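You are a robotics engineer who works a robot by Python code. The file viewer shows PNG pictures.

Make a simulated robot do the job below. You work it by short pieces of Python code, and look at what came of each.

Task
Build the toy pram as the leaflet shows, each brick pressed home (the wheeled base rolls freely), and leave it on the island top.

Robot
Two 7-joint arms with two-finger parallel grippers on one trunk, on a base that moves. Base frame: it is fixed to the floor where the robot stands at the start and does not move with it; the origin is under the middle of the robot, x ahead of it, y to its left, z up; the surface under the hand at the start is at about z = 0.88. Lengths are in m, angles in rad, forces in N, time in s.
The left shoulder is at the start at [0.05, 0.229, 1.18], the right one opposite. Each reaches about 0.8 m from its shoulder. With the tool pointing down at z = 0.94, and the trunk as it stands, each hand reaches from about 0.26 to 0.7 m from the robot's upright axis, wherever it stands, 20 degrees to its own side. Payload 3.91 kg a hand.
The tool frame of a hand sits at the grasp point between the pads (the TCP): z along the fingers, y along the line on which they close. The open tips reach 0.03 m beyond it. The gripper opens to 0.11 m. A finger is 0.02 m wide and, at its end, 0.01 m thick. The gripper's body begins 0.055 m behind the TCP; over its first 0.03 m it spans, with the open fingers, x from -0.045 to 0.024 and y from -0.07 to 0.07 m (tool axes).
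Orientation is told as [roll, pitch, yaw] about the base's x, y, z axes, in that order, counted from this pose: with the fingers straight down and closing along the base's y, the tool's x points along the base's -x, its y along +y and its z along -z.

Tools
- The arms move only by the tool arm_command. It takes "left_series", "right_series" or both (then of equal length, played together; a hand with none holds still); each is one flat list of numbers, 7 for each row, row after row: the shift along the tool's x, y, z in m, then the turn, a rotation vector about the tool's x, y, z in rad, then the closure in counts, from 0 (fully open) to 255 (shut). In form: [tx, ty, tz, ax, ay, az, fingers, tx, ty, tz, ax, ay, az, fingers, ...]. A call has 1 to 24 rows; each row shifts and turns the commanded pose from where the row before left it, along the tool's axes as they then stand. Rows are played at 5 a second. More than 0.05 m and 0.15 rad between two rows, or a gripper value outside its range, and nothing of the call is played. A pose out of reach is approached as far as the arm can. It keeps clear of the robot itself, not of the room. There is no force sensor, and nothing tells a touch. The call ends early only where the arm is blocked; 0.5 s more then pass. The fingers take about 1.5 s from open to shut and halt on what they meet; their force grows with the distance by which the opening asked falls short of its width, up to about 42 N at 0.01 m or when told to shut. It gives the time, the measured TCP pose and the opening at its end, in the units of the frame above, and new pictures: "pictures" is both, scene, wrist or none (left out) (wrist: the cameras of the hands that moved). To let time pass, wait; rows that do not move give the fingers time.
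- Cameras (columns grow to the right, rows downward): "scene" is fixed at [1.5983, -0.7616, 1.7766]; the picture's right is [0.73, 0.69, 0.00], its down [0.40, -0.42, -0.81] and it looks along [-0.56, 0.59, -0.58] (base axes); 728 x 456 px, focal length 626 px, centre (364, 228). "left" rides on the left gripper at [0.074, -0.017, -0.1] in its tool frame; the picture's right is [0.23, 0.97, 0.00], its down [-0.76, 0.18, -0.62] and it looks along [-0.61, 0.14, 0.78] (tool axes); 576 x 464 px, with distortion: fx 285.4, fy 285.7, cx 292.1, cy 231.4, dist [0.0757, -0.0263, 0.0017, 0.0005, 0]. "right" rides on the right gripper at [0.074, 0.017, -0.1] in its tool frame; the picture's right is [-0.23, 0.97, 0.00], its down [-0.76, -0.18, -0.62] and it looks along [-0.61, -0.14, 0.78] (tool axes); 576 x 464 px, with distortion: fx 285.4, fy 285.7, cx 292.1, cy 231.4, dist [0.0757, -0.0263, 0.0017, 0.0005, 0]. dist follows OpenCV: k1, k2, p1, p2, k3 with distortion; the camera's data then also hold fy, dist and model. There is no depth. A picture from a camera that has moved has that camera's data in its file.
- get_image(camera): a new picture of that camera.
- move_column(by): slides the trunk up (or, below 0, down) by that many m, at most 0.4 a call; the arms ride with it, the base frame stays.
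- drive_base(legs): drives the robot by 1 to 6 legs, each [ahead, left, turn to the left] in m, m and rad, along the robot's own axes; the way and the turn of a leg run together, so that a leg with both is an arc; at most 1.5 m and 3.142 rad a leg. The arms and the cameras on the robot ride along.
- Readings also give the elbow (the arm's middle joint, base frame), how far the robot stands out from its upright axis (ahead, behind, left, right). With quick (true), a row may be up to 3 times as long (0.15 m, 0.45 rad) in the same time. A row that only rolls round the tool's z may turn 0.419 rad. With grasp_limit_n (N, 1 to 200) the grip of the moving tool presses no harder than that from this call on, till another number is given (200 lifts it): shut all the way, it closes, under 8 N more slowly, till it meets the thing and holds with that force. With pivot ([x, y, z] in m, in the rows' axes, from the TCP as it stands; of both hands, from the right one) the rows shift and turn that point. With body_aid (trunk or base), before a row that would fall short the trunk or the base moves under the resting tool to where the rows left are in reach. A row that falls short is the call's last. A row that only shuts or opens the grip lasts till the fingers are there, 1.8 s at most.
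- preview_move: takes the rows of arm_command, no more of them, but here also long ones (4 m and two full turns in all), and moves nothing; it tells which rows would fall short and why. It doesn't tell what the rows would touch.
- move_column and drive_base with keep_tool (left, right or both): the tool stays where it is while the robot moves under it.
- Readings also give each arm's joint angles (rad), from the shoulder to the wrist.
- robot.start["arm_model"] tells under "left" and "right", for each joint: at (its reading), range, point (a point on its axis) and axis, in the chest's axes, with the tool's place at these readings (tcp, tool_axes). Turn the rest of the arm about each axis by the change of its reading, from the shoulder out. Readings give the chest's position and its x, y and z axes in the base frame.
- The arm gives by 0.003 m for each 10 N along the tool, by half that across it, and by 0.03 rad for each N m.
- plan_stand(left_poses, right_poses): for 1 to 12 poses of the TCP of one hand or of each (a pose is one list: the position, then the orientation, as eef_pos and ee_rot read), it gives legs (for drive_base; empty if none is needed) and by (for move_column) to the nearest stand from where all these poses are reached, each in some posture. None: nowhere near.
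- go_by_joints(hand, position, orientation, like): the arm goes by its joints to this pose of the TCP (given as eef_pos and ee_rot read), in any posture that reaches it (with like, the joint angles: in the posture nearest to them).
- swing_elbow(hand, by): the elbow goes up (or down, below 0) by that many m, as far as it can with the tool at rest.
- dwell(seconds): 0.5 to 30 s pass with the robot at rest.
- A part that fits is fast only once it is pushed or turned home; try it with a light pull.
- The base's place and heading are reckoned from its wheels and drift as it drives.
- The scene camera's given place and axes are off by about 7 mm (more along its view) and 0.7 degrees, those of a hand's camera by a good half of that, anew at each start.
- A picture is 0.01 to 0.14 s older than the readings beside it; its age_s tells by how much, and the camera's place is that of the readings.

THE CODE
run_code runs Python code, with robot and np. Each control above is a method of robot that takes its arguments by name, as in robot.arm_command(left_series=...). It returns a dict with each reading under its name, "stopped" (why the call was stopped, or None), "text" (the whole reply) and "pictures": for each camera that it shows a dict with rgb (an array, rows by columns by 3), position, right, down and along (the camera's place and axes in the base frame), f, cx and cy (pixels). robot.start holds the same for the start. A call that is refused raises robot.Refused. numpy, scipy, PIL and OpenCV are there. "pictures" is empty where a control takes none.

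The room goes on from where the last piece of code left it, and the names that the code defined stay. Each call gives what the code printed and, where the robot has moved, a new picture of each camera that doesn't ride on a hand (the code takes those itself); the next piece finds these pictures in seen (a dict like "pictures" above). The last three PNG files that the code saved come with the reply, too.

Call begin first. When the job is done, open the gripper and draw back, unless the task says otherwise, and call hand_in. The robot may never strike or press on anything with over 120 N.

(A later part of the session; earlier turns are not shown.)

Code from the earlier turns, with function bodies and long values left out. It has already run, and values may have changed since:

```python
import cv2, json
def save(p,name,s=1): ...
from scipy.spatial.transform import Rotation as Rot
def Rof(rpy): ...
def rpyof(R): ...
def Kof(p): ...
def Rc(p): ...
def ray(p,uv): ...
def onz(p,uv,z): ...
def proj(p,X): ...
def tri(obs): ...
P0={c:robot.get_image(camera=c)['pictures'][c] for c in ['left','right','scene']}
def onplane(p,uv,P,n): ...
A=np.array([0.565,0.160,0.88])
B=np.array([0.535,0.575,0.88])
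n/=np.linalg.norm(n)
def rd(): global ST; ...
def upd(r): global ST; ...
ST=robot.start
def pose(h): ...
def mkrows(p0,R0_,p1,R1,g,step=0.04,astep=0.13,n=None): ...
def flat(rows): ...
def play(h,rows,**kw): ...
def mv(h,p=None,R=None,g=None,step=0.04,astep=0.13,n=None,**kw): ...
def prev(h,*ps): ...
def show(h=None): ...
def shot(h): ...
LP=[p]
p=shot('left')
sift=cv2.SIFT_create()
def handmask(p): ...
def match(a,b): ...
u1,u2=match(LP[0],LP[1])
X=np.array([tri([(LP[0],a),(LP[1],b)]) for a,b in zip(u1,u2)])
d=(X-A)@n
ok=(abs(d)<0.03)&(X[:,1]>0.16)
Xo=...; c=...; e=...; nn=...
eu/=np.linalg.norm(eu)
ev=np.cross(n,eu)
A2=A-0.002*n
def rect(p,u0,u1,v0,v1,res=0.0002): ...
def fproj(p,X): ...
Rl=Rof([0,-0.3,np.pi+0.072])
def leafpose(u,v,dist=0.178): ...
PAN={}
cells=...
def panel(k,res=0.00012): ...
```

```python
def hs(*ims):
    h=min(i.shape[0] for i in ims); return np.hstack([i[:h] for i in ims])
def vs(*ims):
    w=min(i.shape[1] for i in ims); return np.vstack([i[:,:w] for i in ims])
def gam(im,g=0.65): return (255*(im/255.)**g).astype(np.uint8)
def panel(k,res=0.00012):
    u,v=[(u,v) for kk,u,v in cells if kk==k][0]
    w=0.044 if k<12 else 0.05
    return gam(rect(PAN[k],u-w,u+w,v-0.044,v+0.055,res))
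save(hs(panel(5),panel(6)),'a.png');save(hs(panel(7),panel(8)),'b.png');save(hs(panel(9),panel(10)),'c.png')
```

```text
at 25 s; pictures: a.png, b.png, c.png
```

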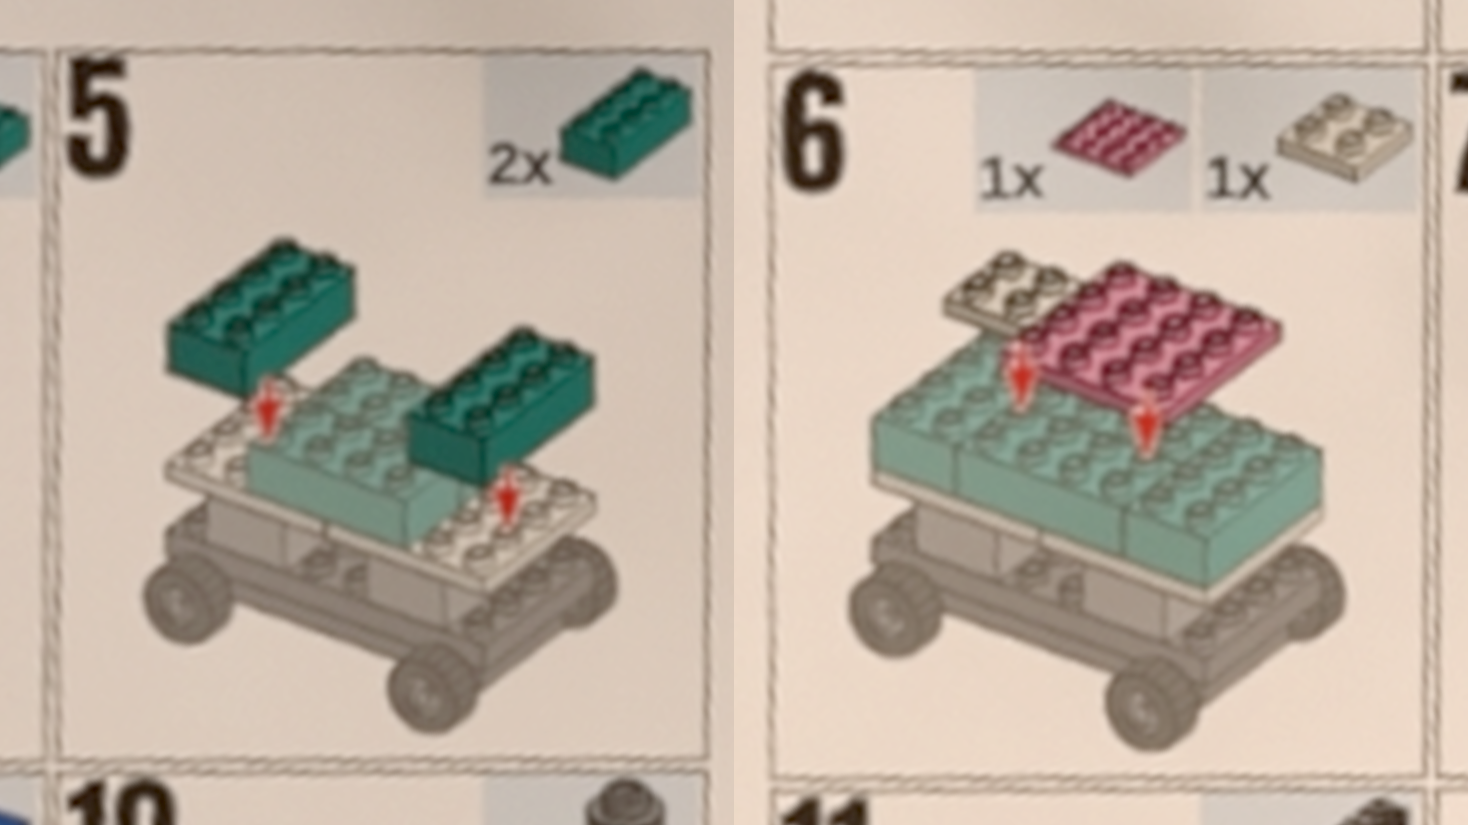

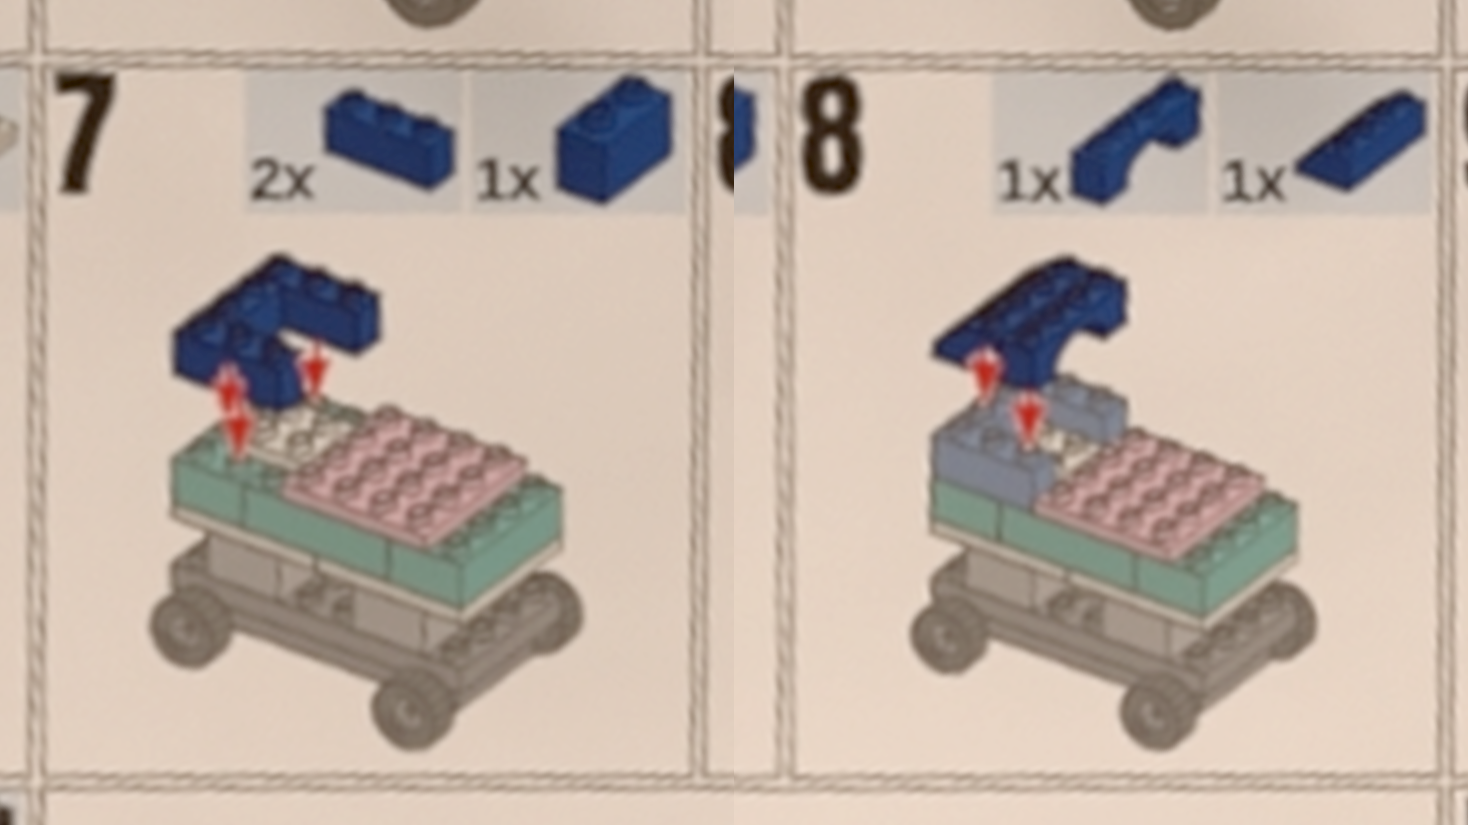

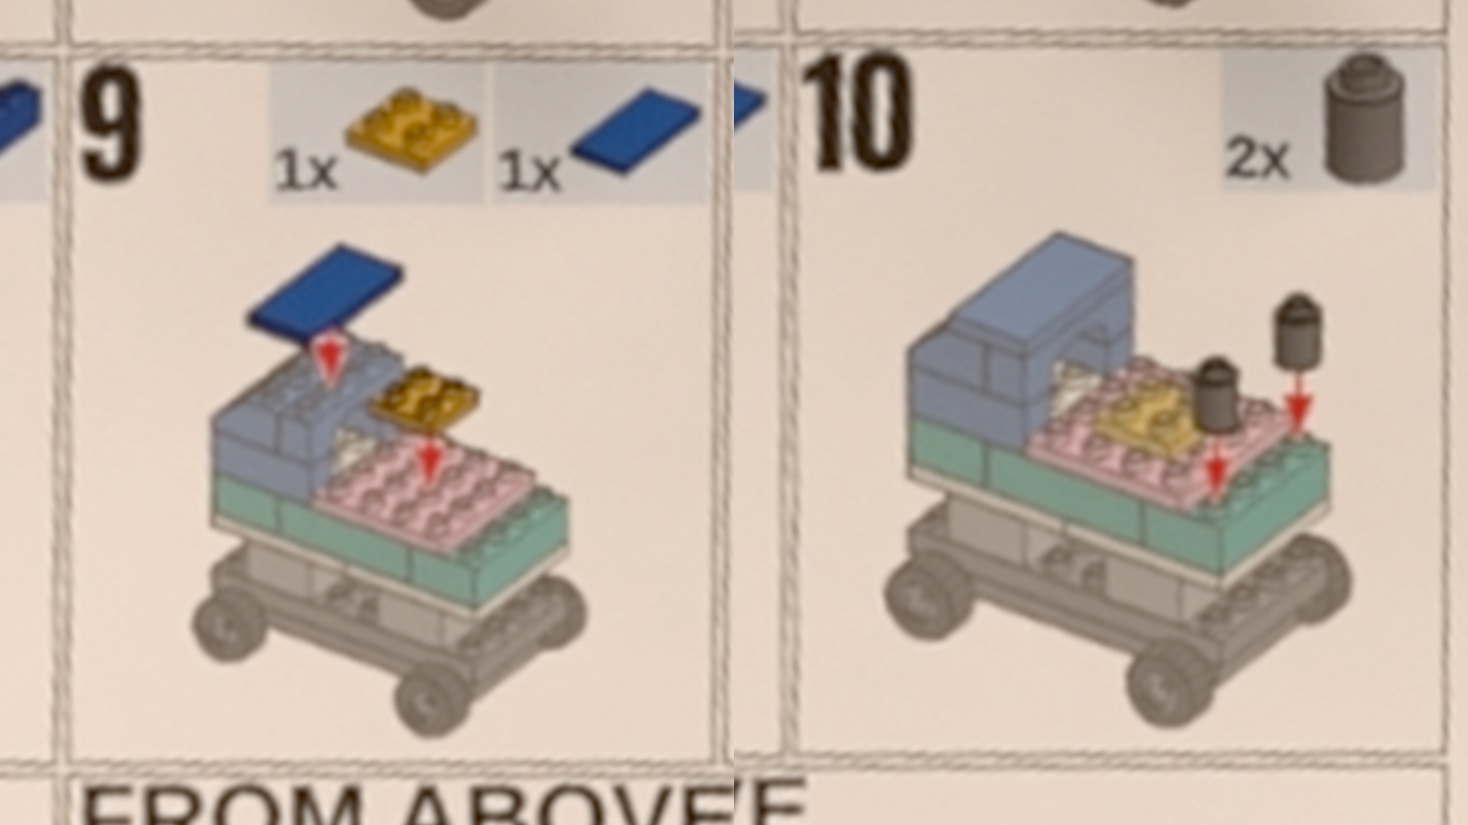

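```python
save(panel(11,0.00009),'a.png');save(panel(12,0.00009),'b.png');save(panel(13,0.00009),'c.png')
```

```text
at 25 s; pictures: a.png, b.png, c.png
```

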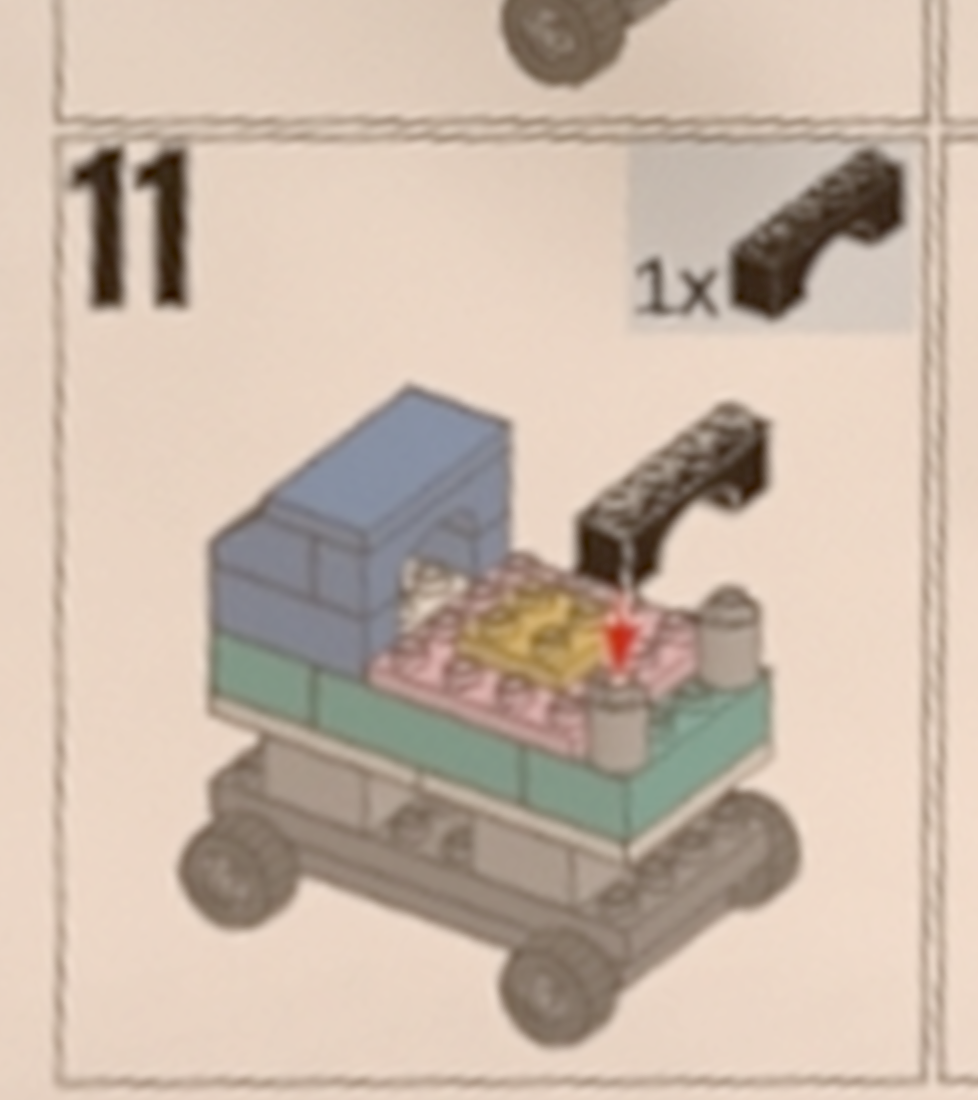

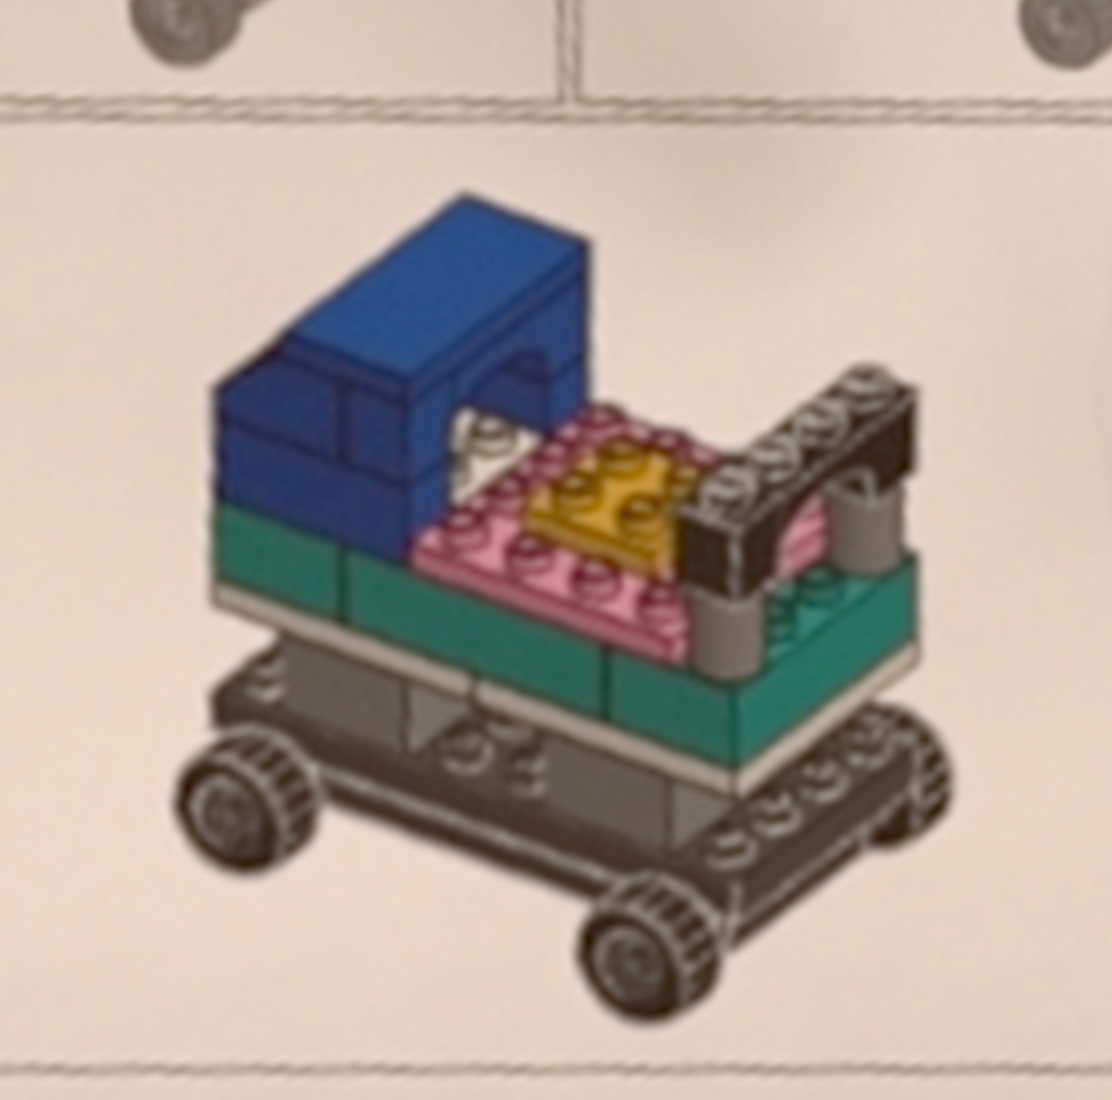

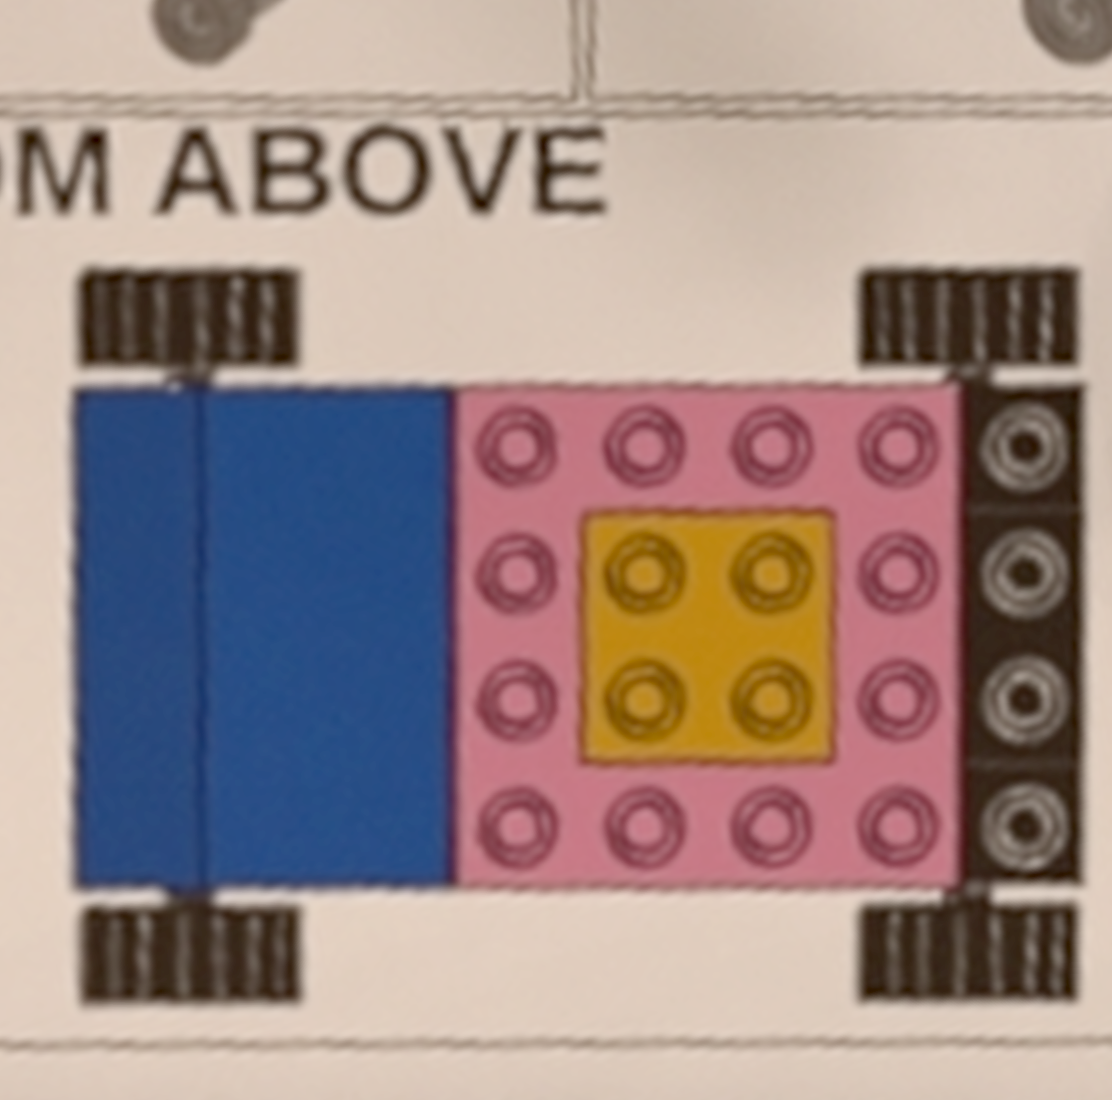

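```python
mv('left',[0.56,0.40,1.10],Rl); mv('left',[0.54,0.3,1.25],[0,0,3.14]); mv('left',[0.42,0.22,1.29],[0,0,1.57]); mv('left',[0.38,0.18,1.29],[0,0,0])
show()
prev('right',([0.33,-0.2,1.15],[0,0,-1.57]),([0.30,-0.2,1.1],[0,0,-1.57]))
mv('right',[0.33,-0.2,1.15],[0,0,-1.57]); show('right'); print(ST['stands out'])
p=shot('right'); save(p,'a.png',2)
```

```text
left [0.3797, 0.1794, 1.2893] [-0.002, 0.003, 0.001] open 0.11 J [2.091, 0.794, -1.525, 1.878, -1.079, 1.841, -1.977] elb [0.2494, 0.4359, 1.3895]
right [0.3917, -0.1454, 1.2996] [-0.001, -0.001, -0.002] open 0.1099 J [1.873, 0.637, -1.236, 1.794, -1.187, 2.0, -1.857] elb [0.2969, -0.397, 1.3576]
t 33.6 chest [-0.0012, -0.0, 1.2742] base [-0.0009, -0.0016, 0.002]
every row is in reach
right [0.3267, -0.1986, 1.1497] [0.004, 0.002, -1.568] open 0.1099 J [1.946, 1.005, -1.73, 2.297, -1.319, 1.555, -0.302] elb [0.2193, -0.4798, 1.3383]
t 36.6 chest [-0.0012, 0.0001, 1.2741] base [-0.0009, -0.0016, 0.002]
[0.426, 0.295, 0.497, 0.542]
at 37 s; pictures: scene, a.png
```

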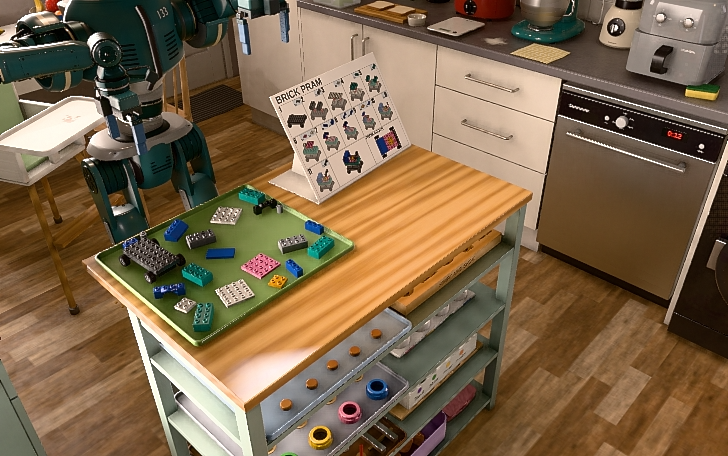

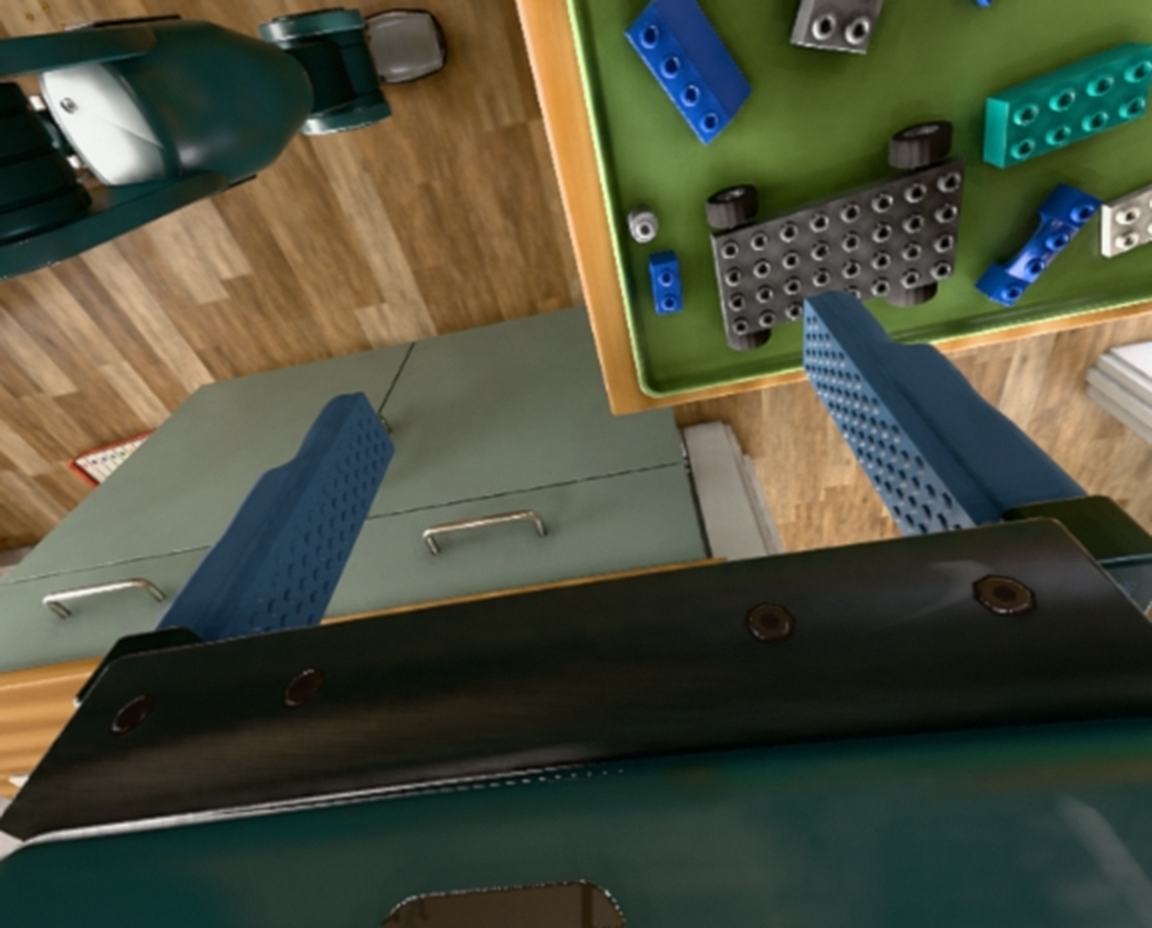

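```python
print('toe',onz(p,np.array([[445,45]])/2,0.03),'knee',onz(p,np.array([[305,90]])/2,0.3),onz(p,np.array([[305,90]])/2,0.45))
print('edge',onz(p,np.array([[517,0],[612,414]])/2,0.88))
q=P0['right']
names=dict(base=(430,290),b12=(380,158),rnd1=(430,125),slope=(545,150),grey1=(610,272),white1=(760,148),teal1=(937,70),black=(902,203),rnd2=(925,250),tile=(628,352),teal2=(536,410),barch=(458,433),w22=(482,473),teal3=(503,527),white2=(590,492),pink=(686,445),yel=(684,505),b13a=(737,500),grey2=(805,433),teal4=(838,478))
for k,uv in names.items(): print(k,onz(q,np.array(uv)/2,0.895)[0])
print('b13b',onz(P0['left'],np.array([454,440])/2,0.9))
print(robot.plan_stand(right_poses=[[0.73,-0.31,0.91,0,0,0],[0.73,-0.31,1.0,0,0,0],[0.72,-0.1,0.92,0,0,0],[0.37,-0.3,0.92,0,0,0]])['text'])
print(robot.plan_stand(right_poses=[[0.73,-0.31,0.91,0,0,0],[0.73,-0.31,1.0,0,0,0],[0.72,0.03,0.92,0,0,0],[0.72,0.03,1.0,0,0,0],[0.37,-0.3,0.92,0,0,0],[0.39,0.05,0.92,0,0,0]])['text'])
```

```text
toe [[ 0.1042 -0.1358  0.03  ]] knee [[-0.0472 -0.1393  0.3   ]] [[ 0.0148 -0.1372  0.45  ]]
edge [[ 0.3135 -0.1201  0.88  ]
 [ 0.3126 -0.3692  0.88  ]]
base [ 0.4546 -0.2742  0.895 ]
b12 [ 0.3671 -0.2707  0.895 ]
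rnd1 [ 0.3572 -0.2322  0.895 ]
slope [ 0.386  -0.1662  0.895 ]
grey1 [ 0.4716 -0.1411  0.895 ]
white1 [ 0.417  -0.0328  0.895 ]
teal1 [0.4015 0.068  0.895 ]
black [0.473  0.0574 0.895 ]
rnd2 [0.5094 0.0765 0.895 ]
tile [ 0.538  -0.1398  0.895 ]
teal2 [ 0.5744 -0.2274  0.895 ]
barch [ 0.5821 -0.3017  0.895 ]
w22 [ 0.6307 -0.2965  0.895 ]
teal3 [ 0.7033 -0.2997  0.895 ]
white2 [ 0.6774 -0.2028  0.895 ]
pink [ 0.6419 -0.1056  0.895 ]
yel [ 0.7152 -0.1164  0.895 ]
b13a [ 0.7202 -0.0654  0.895 ]
grey2 [ 0.6527 -0.0022  0.895 ]
teal4 [0.713  0.0276 0.895 ]
b13b [[0.6314 0.0769 0.9   ]]
legs: [[0.075, -0.075, 0.0], [0.0, 0.0, 1.047]]
by: 0.0
legs: [[0.075, -0.075, 0.0], [0.0, 0.0, 1.047]]
by: 0.0
at 37 s; pictures: scene
```

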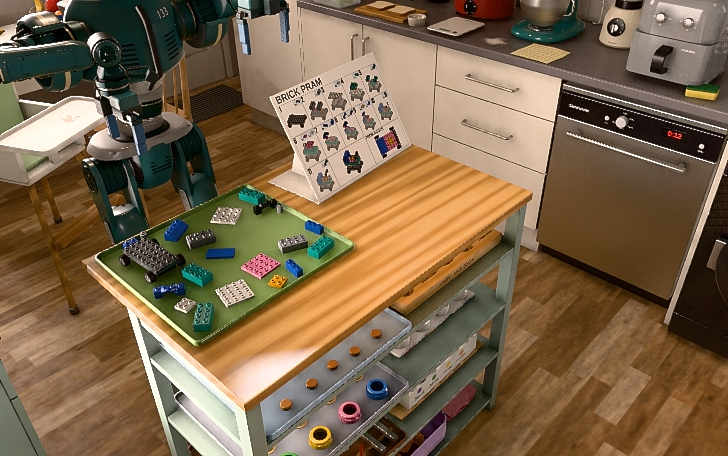

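```python
prev('left',([0.25,0.36,1.30],[0,0,0.3]))
mv('left',[0.25,0.36,1.30],[0,0,0.3])
mv('right',[0.40,-0.2,1.15],[0,0,0])
upd(robot.move_column(by=-0.05))
r=upd(robot.drive_base(legs=[[0.11,0.03,0]])); print(r['stopped']); show()
```

```text
left hand would fall short: row 1 (row 1: joint 1, 6 at its end (1 is at the shoulder); short by 0.026 m and 0.035 rad; another posture of the arm reaches the last pose; with body_aid the robot looks for a place from which the rows are in reach)
None
left [0.3758, 0.37, 1.2493] [-0.001, 0.004, 0.27] open 0.11 J [2.96, 1.365, -2.238, 2.162, -0.949, 2.009, -2.023] elb [0.19, 0.5587, 1.3016]
right [0.5105, -0.1709, 1.0994] [0.003, 0.006, -0.006] open 0.1099 J [1.812, 0.909, -1.646, 2.025, -1.382, 1.609, -2.021] elb [0.3602, -0.4295, 1.2746]
t 44.3 chest [0.1119, 0.0307, 1.2265] base [0.1113, 0.0304, 0.004]
at 44 s; pictures: scene
```

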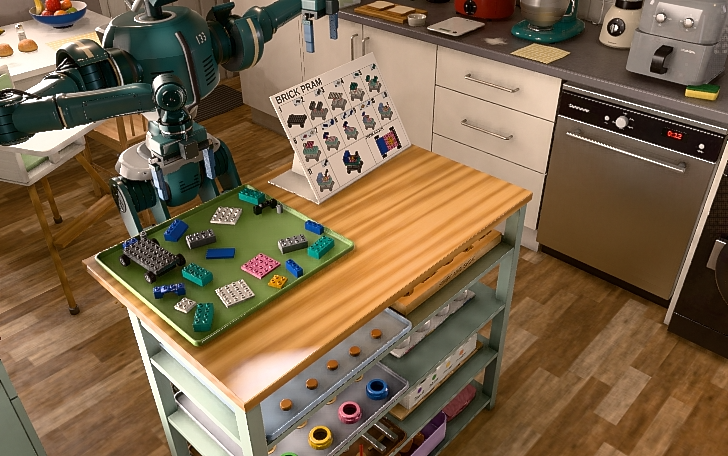

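```python
CAL=[]
def lookpose(target,yaw,dist,tilt=0.0,roll=0.0,ang=0.38):
    R=Rot.from_euler('z',yaw).as_matrix()@Rof([roll,tilt,0])
    dr=R@np.array([-np.sin(ang),-0.06,np.cos(ang)]); dr/=np.linalg.norm(dr)
    cam=np.array(target)-dr*dist
    return cam-R@np.array([0.074,0.017,-0.1]),R
tg=np.array([0.52,-0.19,0.895])
views=[(0.7,0.24,0,0),(0.3,0.20,0.2,0),(0,0.28,0,0.15),(0,0.2,0,0),(-0.5,0.22,-0.15,-0.15),(-1.0,0.26,0.25,0),(-1.57,0.2,0,0),(-1.57,0.27,0,0.25),(-2.1,0.22,0.2,-0.1),(-2.6,0.25,-0.1,0),(-3.14,0.2,0,0),(-3.14,0.27,0.3,0.1),(-3.7,0.22,0,-0.2),(-4.2,0.25,0.2,0),(-4.6,0.21,0,0)]
ps=[lookpose(tg,*v) for v in views]
print(np.array([a for a,b in ps]))
prev('right',*ps[:8])
```

```text
[[ 0.5103 -0.2016  1.0175]
 [ 0.5376 -0.1898  0.9787]
 [ 0.4903 -0.2141  1.0527]
 [ 0.5199 -0.195   0.9804]
 [ 0.5056 -0.1687  0.9961]
 [ 0.526  -0.202   1.0371]
 [ 0.515  -0.19    0.9804]
 [ 0.482  -0.1641  1.0404]
 [ 0.519  -0.2048  0.9982]
 [ 0.5461 -0.172   1.0242]
 [ 0.52   -0.185   0.9804]
 [ 0.5006 -0.1742  1.0455]
 [ 0.5174 -0.2083  0.9976]
 [ 0.5179 -0.1821  1.0278]
 [ 0.5248 -0.1932  0.9897]]
every row is in reach
at 44 s; pictures: scene
```

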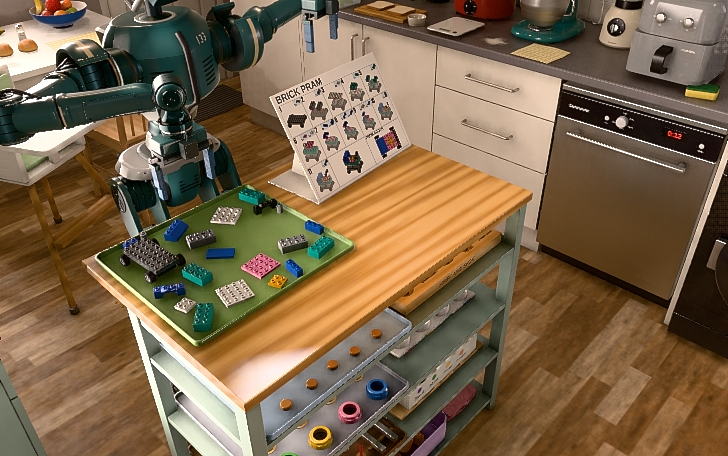

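```python
def settle(t=0.5): return upd(robot.dwell(seconds=t))
for (pp,R) in ps:
    r=mv('right',pp,R,step=0.03)
    if r['stopped']: break
    a=np.array(ST['right_eef_pos']); settle()
    c=shot('right'); c['J']=ST['right_joint angles']; CAL.append(c)
    print((a-pp)*1e3,(c['tcp']-pp)*1e3,Rot.from_matrix(R.T@c['R']).as_rotvec()*1e3, c['R'].T@(c['position']-c['tcp']),ST['right_joint angles'][6])
save(CAL[3],'a.png',2);save(CAL[6],'b.png',2);save(CAL[10],'c.png',2)
```

```text
[ 0.4748 -0.6179  1.0206] [ 0.2748 -0.6179  1.1206] [-2.001  0.998  2.001] [ 0.0735  0.016  -0.0984] -2.801
[-1.0448  0.0981 -0.5073] [-1.0448 -0.0019 -0.1073] [ 0.7947  0.     -3.9203] [ 0.0715  0.0178 -0.0989] -2.492
[-1.5287  1.0718 -2.0332] [-1.6287  0.9718 -2.1332] [ 2.999  -0.6931 -2.1259] [ 0.0718  0.0159 -0.1002] -2.187
[-0.2491 -1.0785  1.1005] [-0.3491 -1.1785  1.5005] [-5.9975 -1.015   4.997 ] [ 0.0717  0.0178 -0.0988] -2.096
[ 2.3886  0.9484 -0.7691] [ 2.4886  0.9484 -0.7691] [ 6.7001 -1.2906 -1.8012] [ 0.0718  0.0184 -0.0987] -1.351
[-1.3924  0.0755 -0.1442] [-1.2924  0.5755 -0.2442] [-1.4958  0.999   1.9381] [ 0.0716  0.0186 -0.1009] -1.3
[ 0.2216 -0.2469 -0.1995] [ 0.6216 -0.0469 -0.2995] [-0.001  2.     1.   ] [ 0.0733  0.0199 -0.0997] -0.506
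[-0.0938 -1.0385  1.7879] [ 2.0062 -2.0385  1.1879] [-6.      0.9682  0.2503] [ 0.0735  0.0182 -0.0997] -0.236
[-1.3511  1.5114 -0.8141] [-1.3511  1.4114 -0.8141] [ 2.4069 -1.6917  3.1283] [ 0.0742  0.0199 -0.1002] -0.171
[-0.3533 -0.039   0.1621] [-0.2533  0.161   0.1621] [-3.3025 -1.9955 -2.9877] [ 0.0736  0.0167 -0.1006] 0.487
[-1.3429 -1.5216 -1.9995] [-0.9429 -1.3216 -1.5995] [ 5.0042 -1.9895  4.1903] [ 0.0758  0.0153 -0.101 ] 1.066
[0.5835 2.402  2.9452] [0.7835 3.202  3.2452] [-4.6396 -0.2049 -7.7063] [ 0.0746  0.0182 -0.0985] 1.342
[ 0.0319 -0.7149 -1.8272] [-0.1681 -0.5149 -1.6272] [2.9978 2.3969 1.7408] [ 0.0738  0.0167 -0.0996] 1.508
[ 0.3461 -1.6497 -0.4112] [ 0.3461 -1.5497 -0.6112] [1.5648 1.0021 2.1405] [ 0.0736  0.0154 -0.1001] 2.262
[-0.3157  1.2338  2.1305] [-0.5157  1.3338  2.2305] [-2.9973  3.0027 -1.8102] [ 0.0736  0.0167 -0.0985] 2.494
at 72 s; pictures: scene, a.png, b.png, c.png
```

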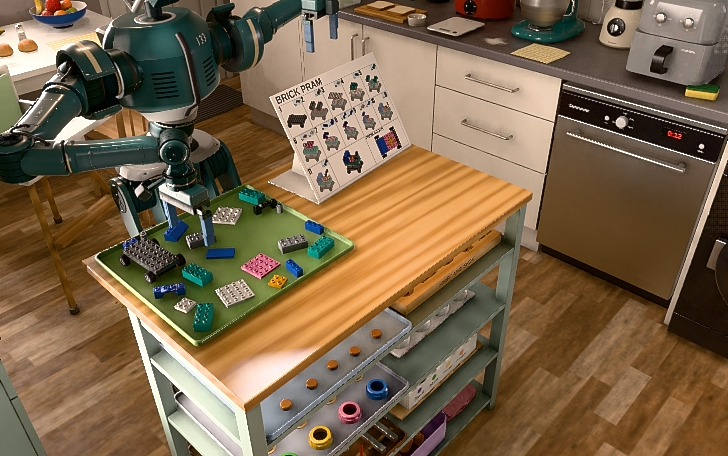

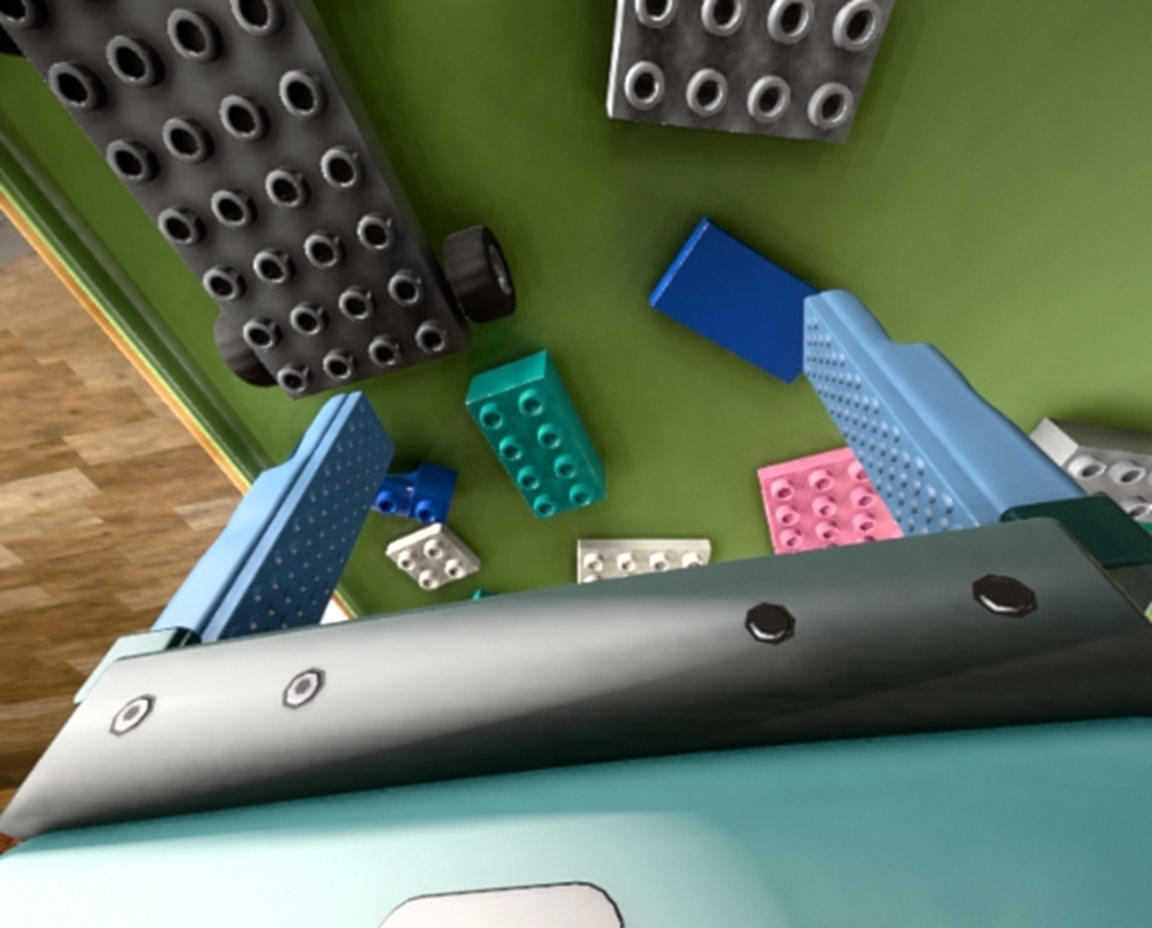

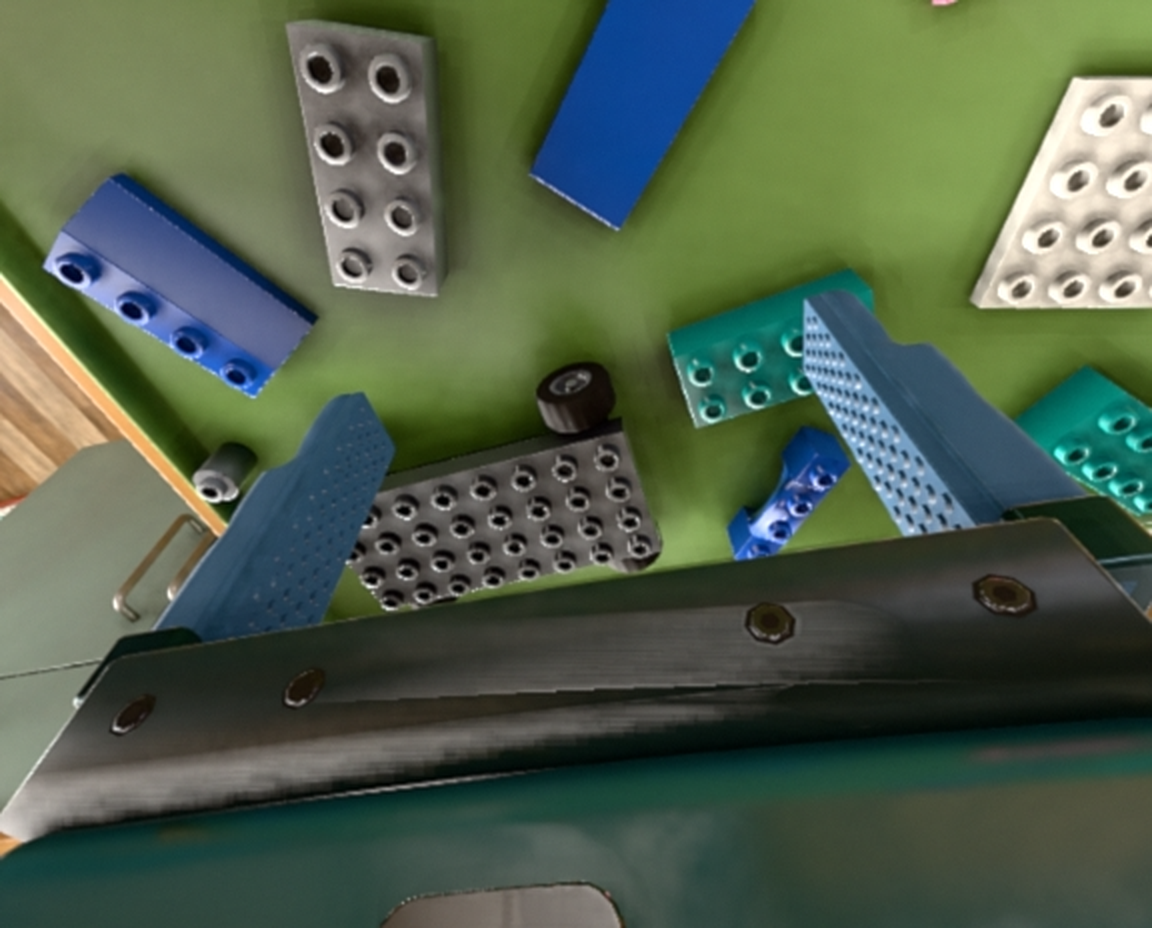

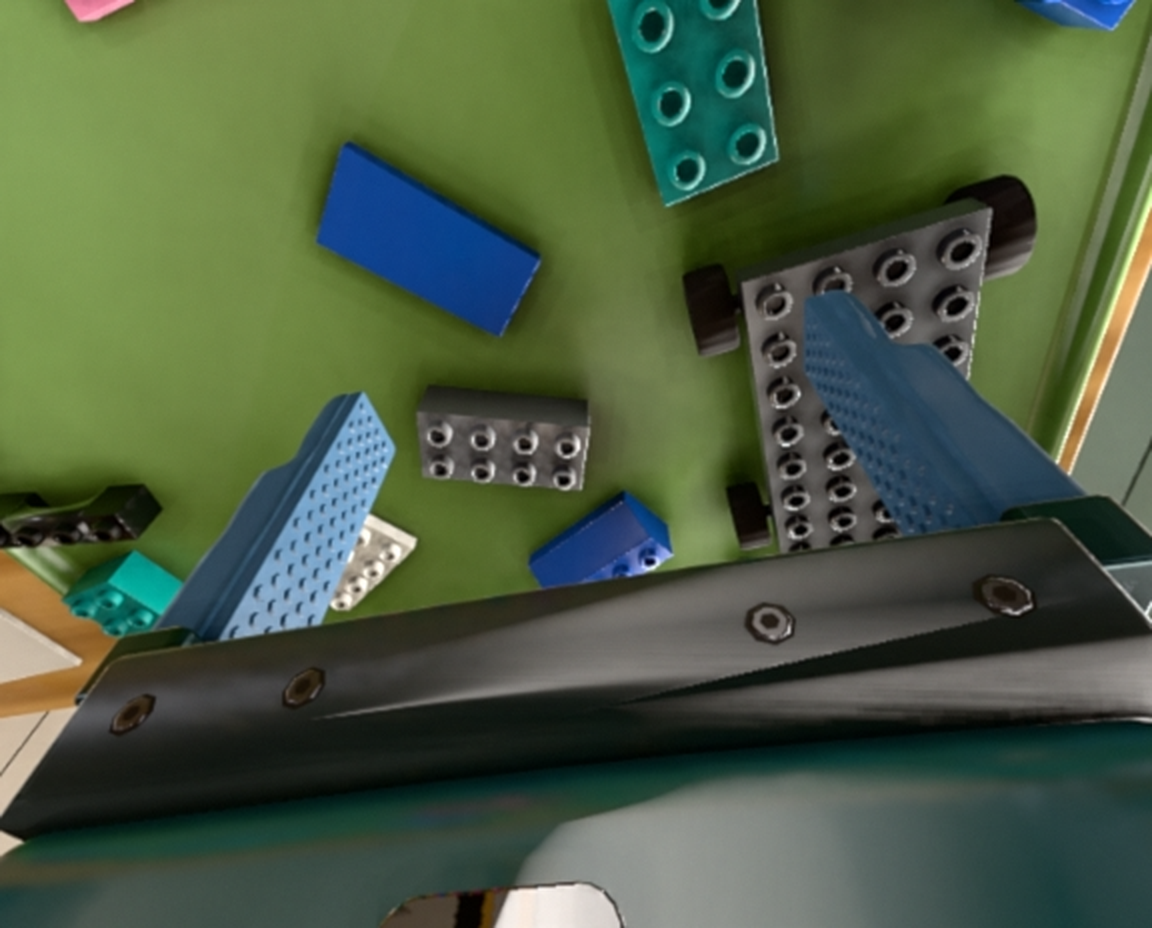

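```python
def top(p,cx,cy,z,w=0.05,h=None,res=0.0002,yaw=0):
    # picture: up = +x (turned by yaw), left = +y
    h=h or w
    nu=int(round(2*w/res));nv=int(round(2*h/res))
    b=(w-(np.arange(nu)+0.5)*res);a=(h-(np.arange(nv)+0.5)*res)
    Bq,Aq=np.meshgrid(b,a);c,s=np.cos(yaw),np.sin(yaw)
    Xw=np.stack([cx+c*Aq-s*Bq,cy+s*Aq+c*Bq,np.full_like(Aq,z)],-1)
    uv=fproj(p,Xw.reshape(-1,3)).reshape(nv,nu,2).astype(np.float32)
    return cv2.remap(p['rgb'],uv[...,0],uv[...,1],cv2.INTER_CUBIC)
print(tri([(CAL[3],np.array([432,338])/2),(CAL[6],np.array([607,459])/2),(CAL[10],np.array([775,303])/2)]))
print(tri([(CAL[3],np.array([293,380])/2),(CAL[6],np.array([639,546])/2),(CAL[10],np.array([959,251])/2)]))
print('grey',tri([(CAL[3],np.array([644,86])/2),(CAL[6],np.array([408,272])/2),(CAL[10],np.array([567,446])/2)]))
print('grey',tri([(CAL[3],np.array([830,105])/2),(CAL[6],np.array([389,78])/2),(CAL[10],np.array([438,435])/2)]))
print('tile',tri([(CAL[3],np.array([651,303])/2),(CAL[6],np.array([616,229])/2),(CAL[10],np.array([540,258])/2)]))
ims=[top(CAL[i],0.45,-0.25,0.916,0.12,0.12,0.0005) for i in (0,2,5,7,9,13)]
save(vs(hs(*ims[:3]),hs(*ims[3:])),'a.png')
```

```text
[ 0.5151 -0.2405  0.9197]
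[ 0.5184 -0.2881  0.9195]
grey [ 0.4694 -0.1662  0.9071]
grey [ 0.4852 -0.1209  0.9069]
tile [ 0.5334 -0.1731  0.8895]
at 72 s; pictures: a.png
```

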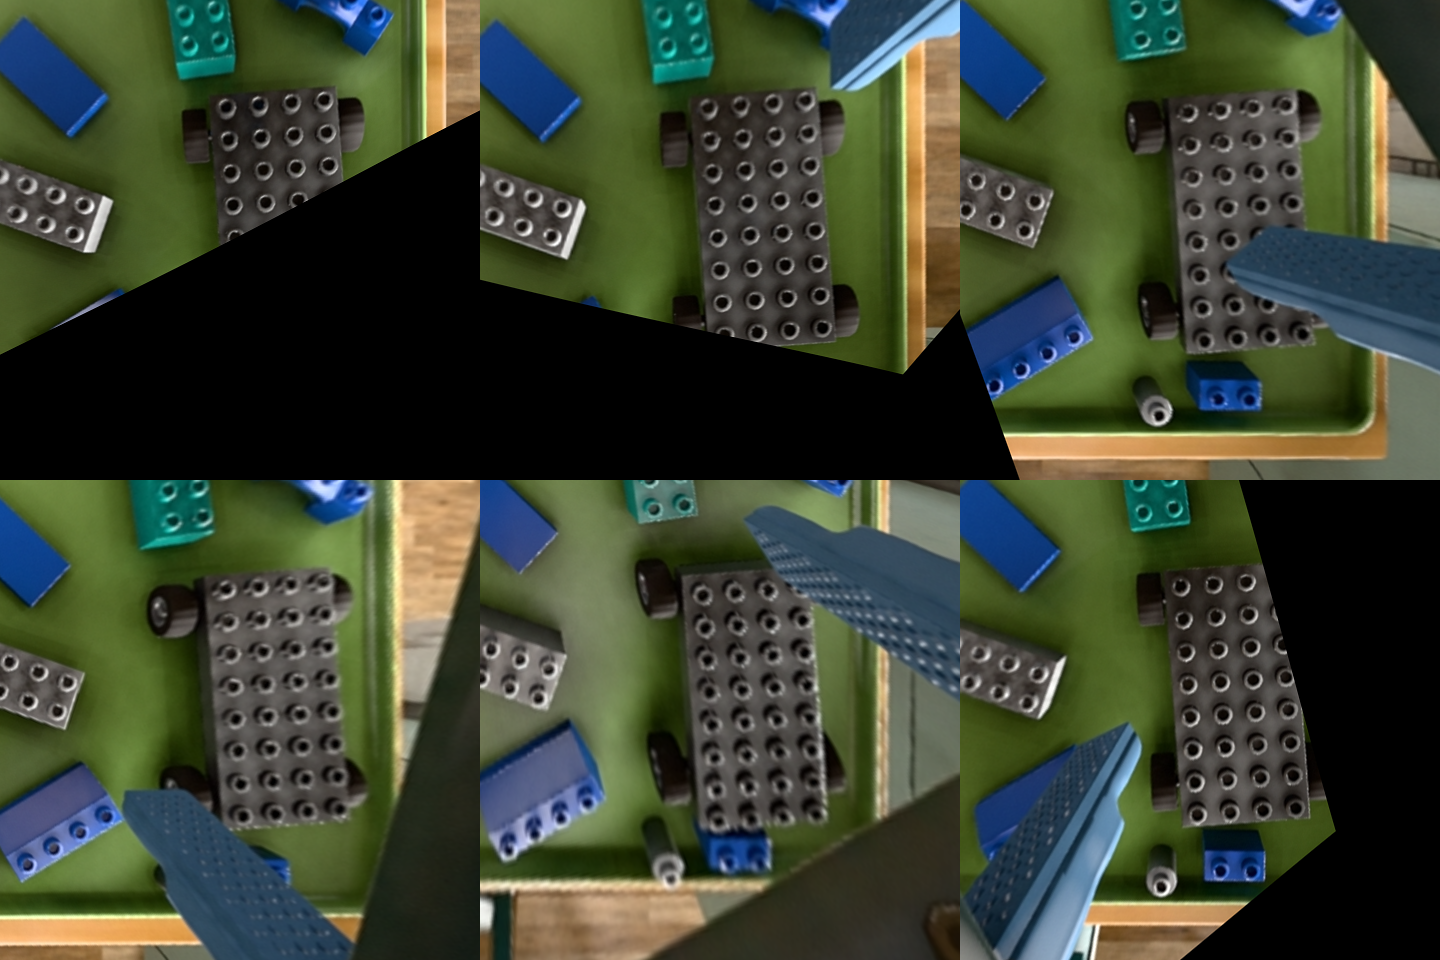

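```python
ims=[top(CAL[3],0.475,-0.245,0.9196,0.025,0.025,0.0001),top(CAL[6],0.47,-0.145,0.907,0.025,0.025,0.0001),top(CAL[10],0.565,-0.23,0.907,0.025,0.025,0.0001),
     top(CAL[10],0.505,-0.25,0.9196,0.025,0.025,0.0001),top(CAL[10],0.47,-0.145,0.907,0.025,0.025,0.0001),top(CAL[3],0.565,-0.23,0.907,0.025,0.025,0.0001)]
save(vs(hs(*ims[:3]),hs(*ims[3:])),'a.png')
```

```text
at 72 s; pictures: a.png
```

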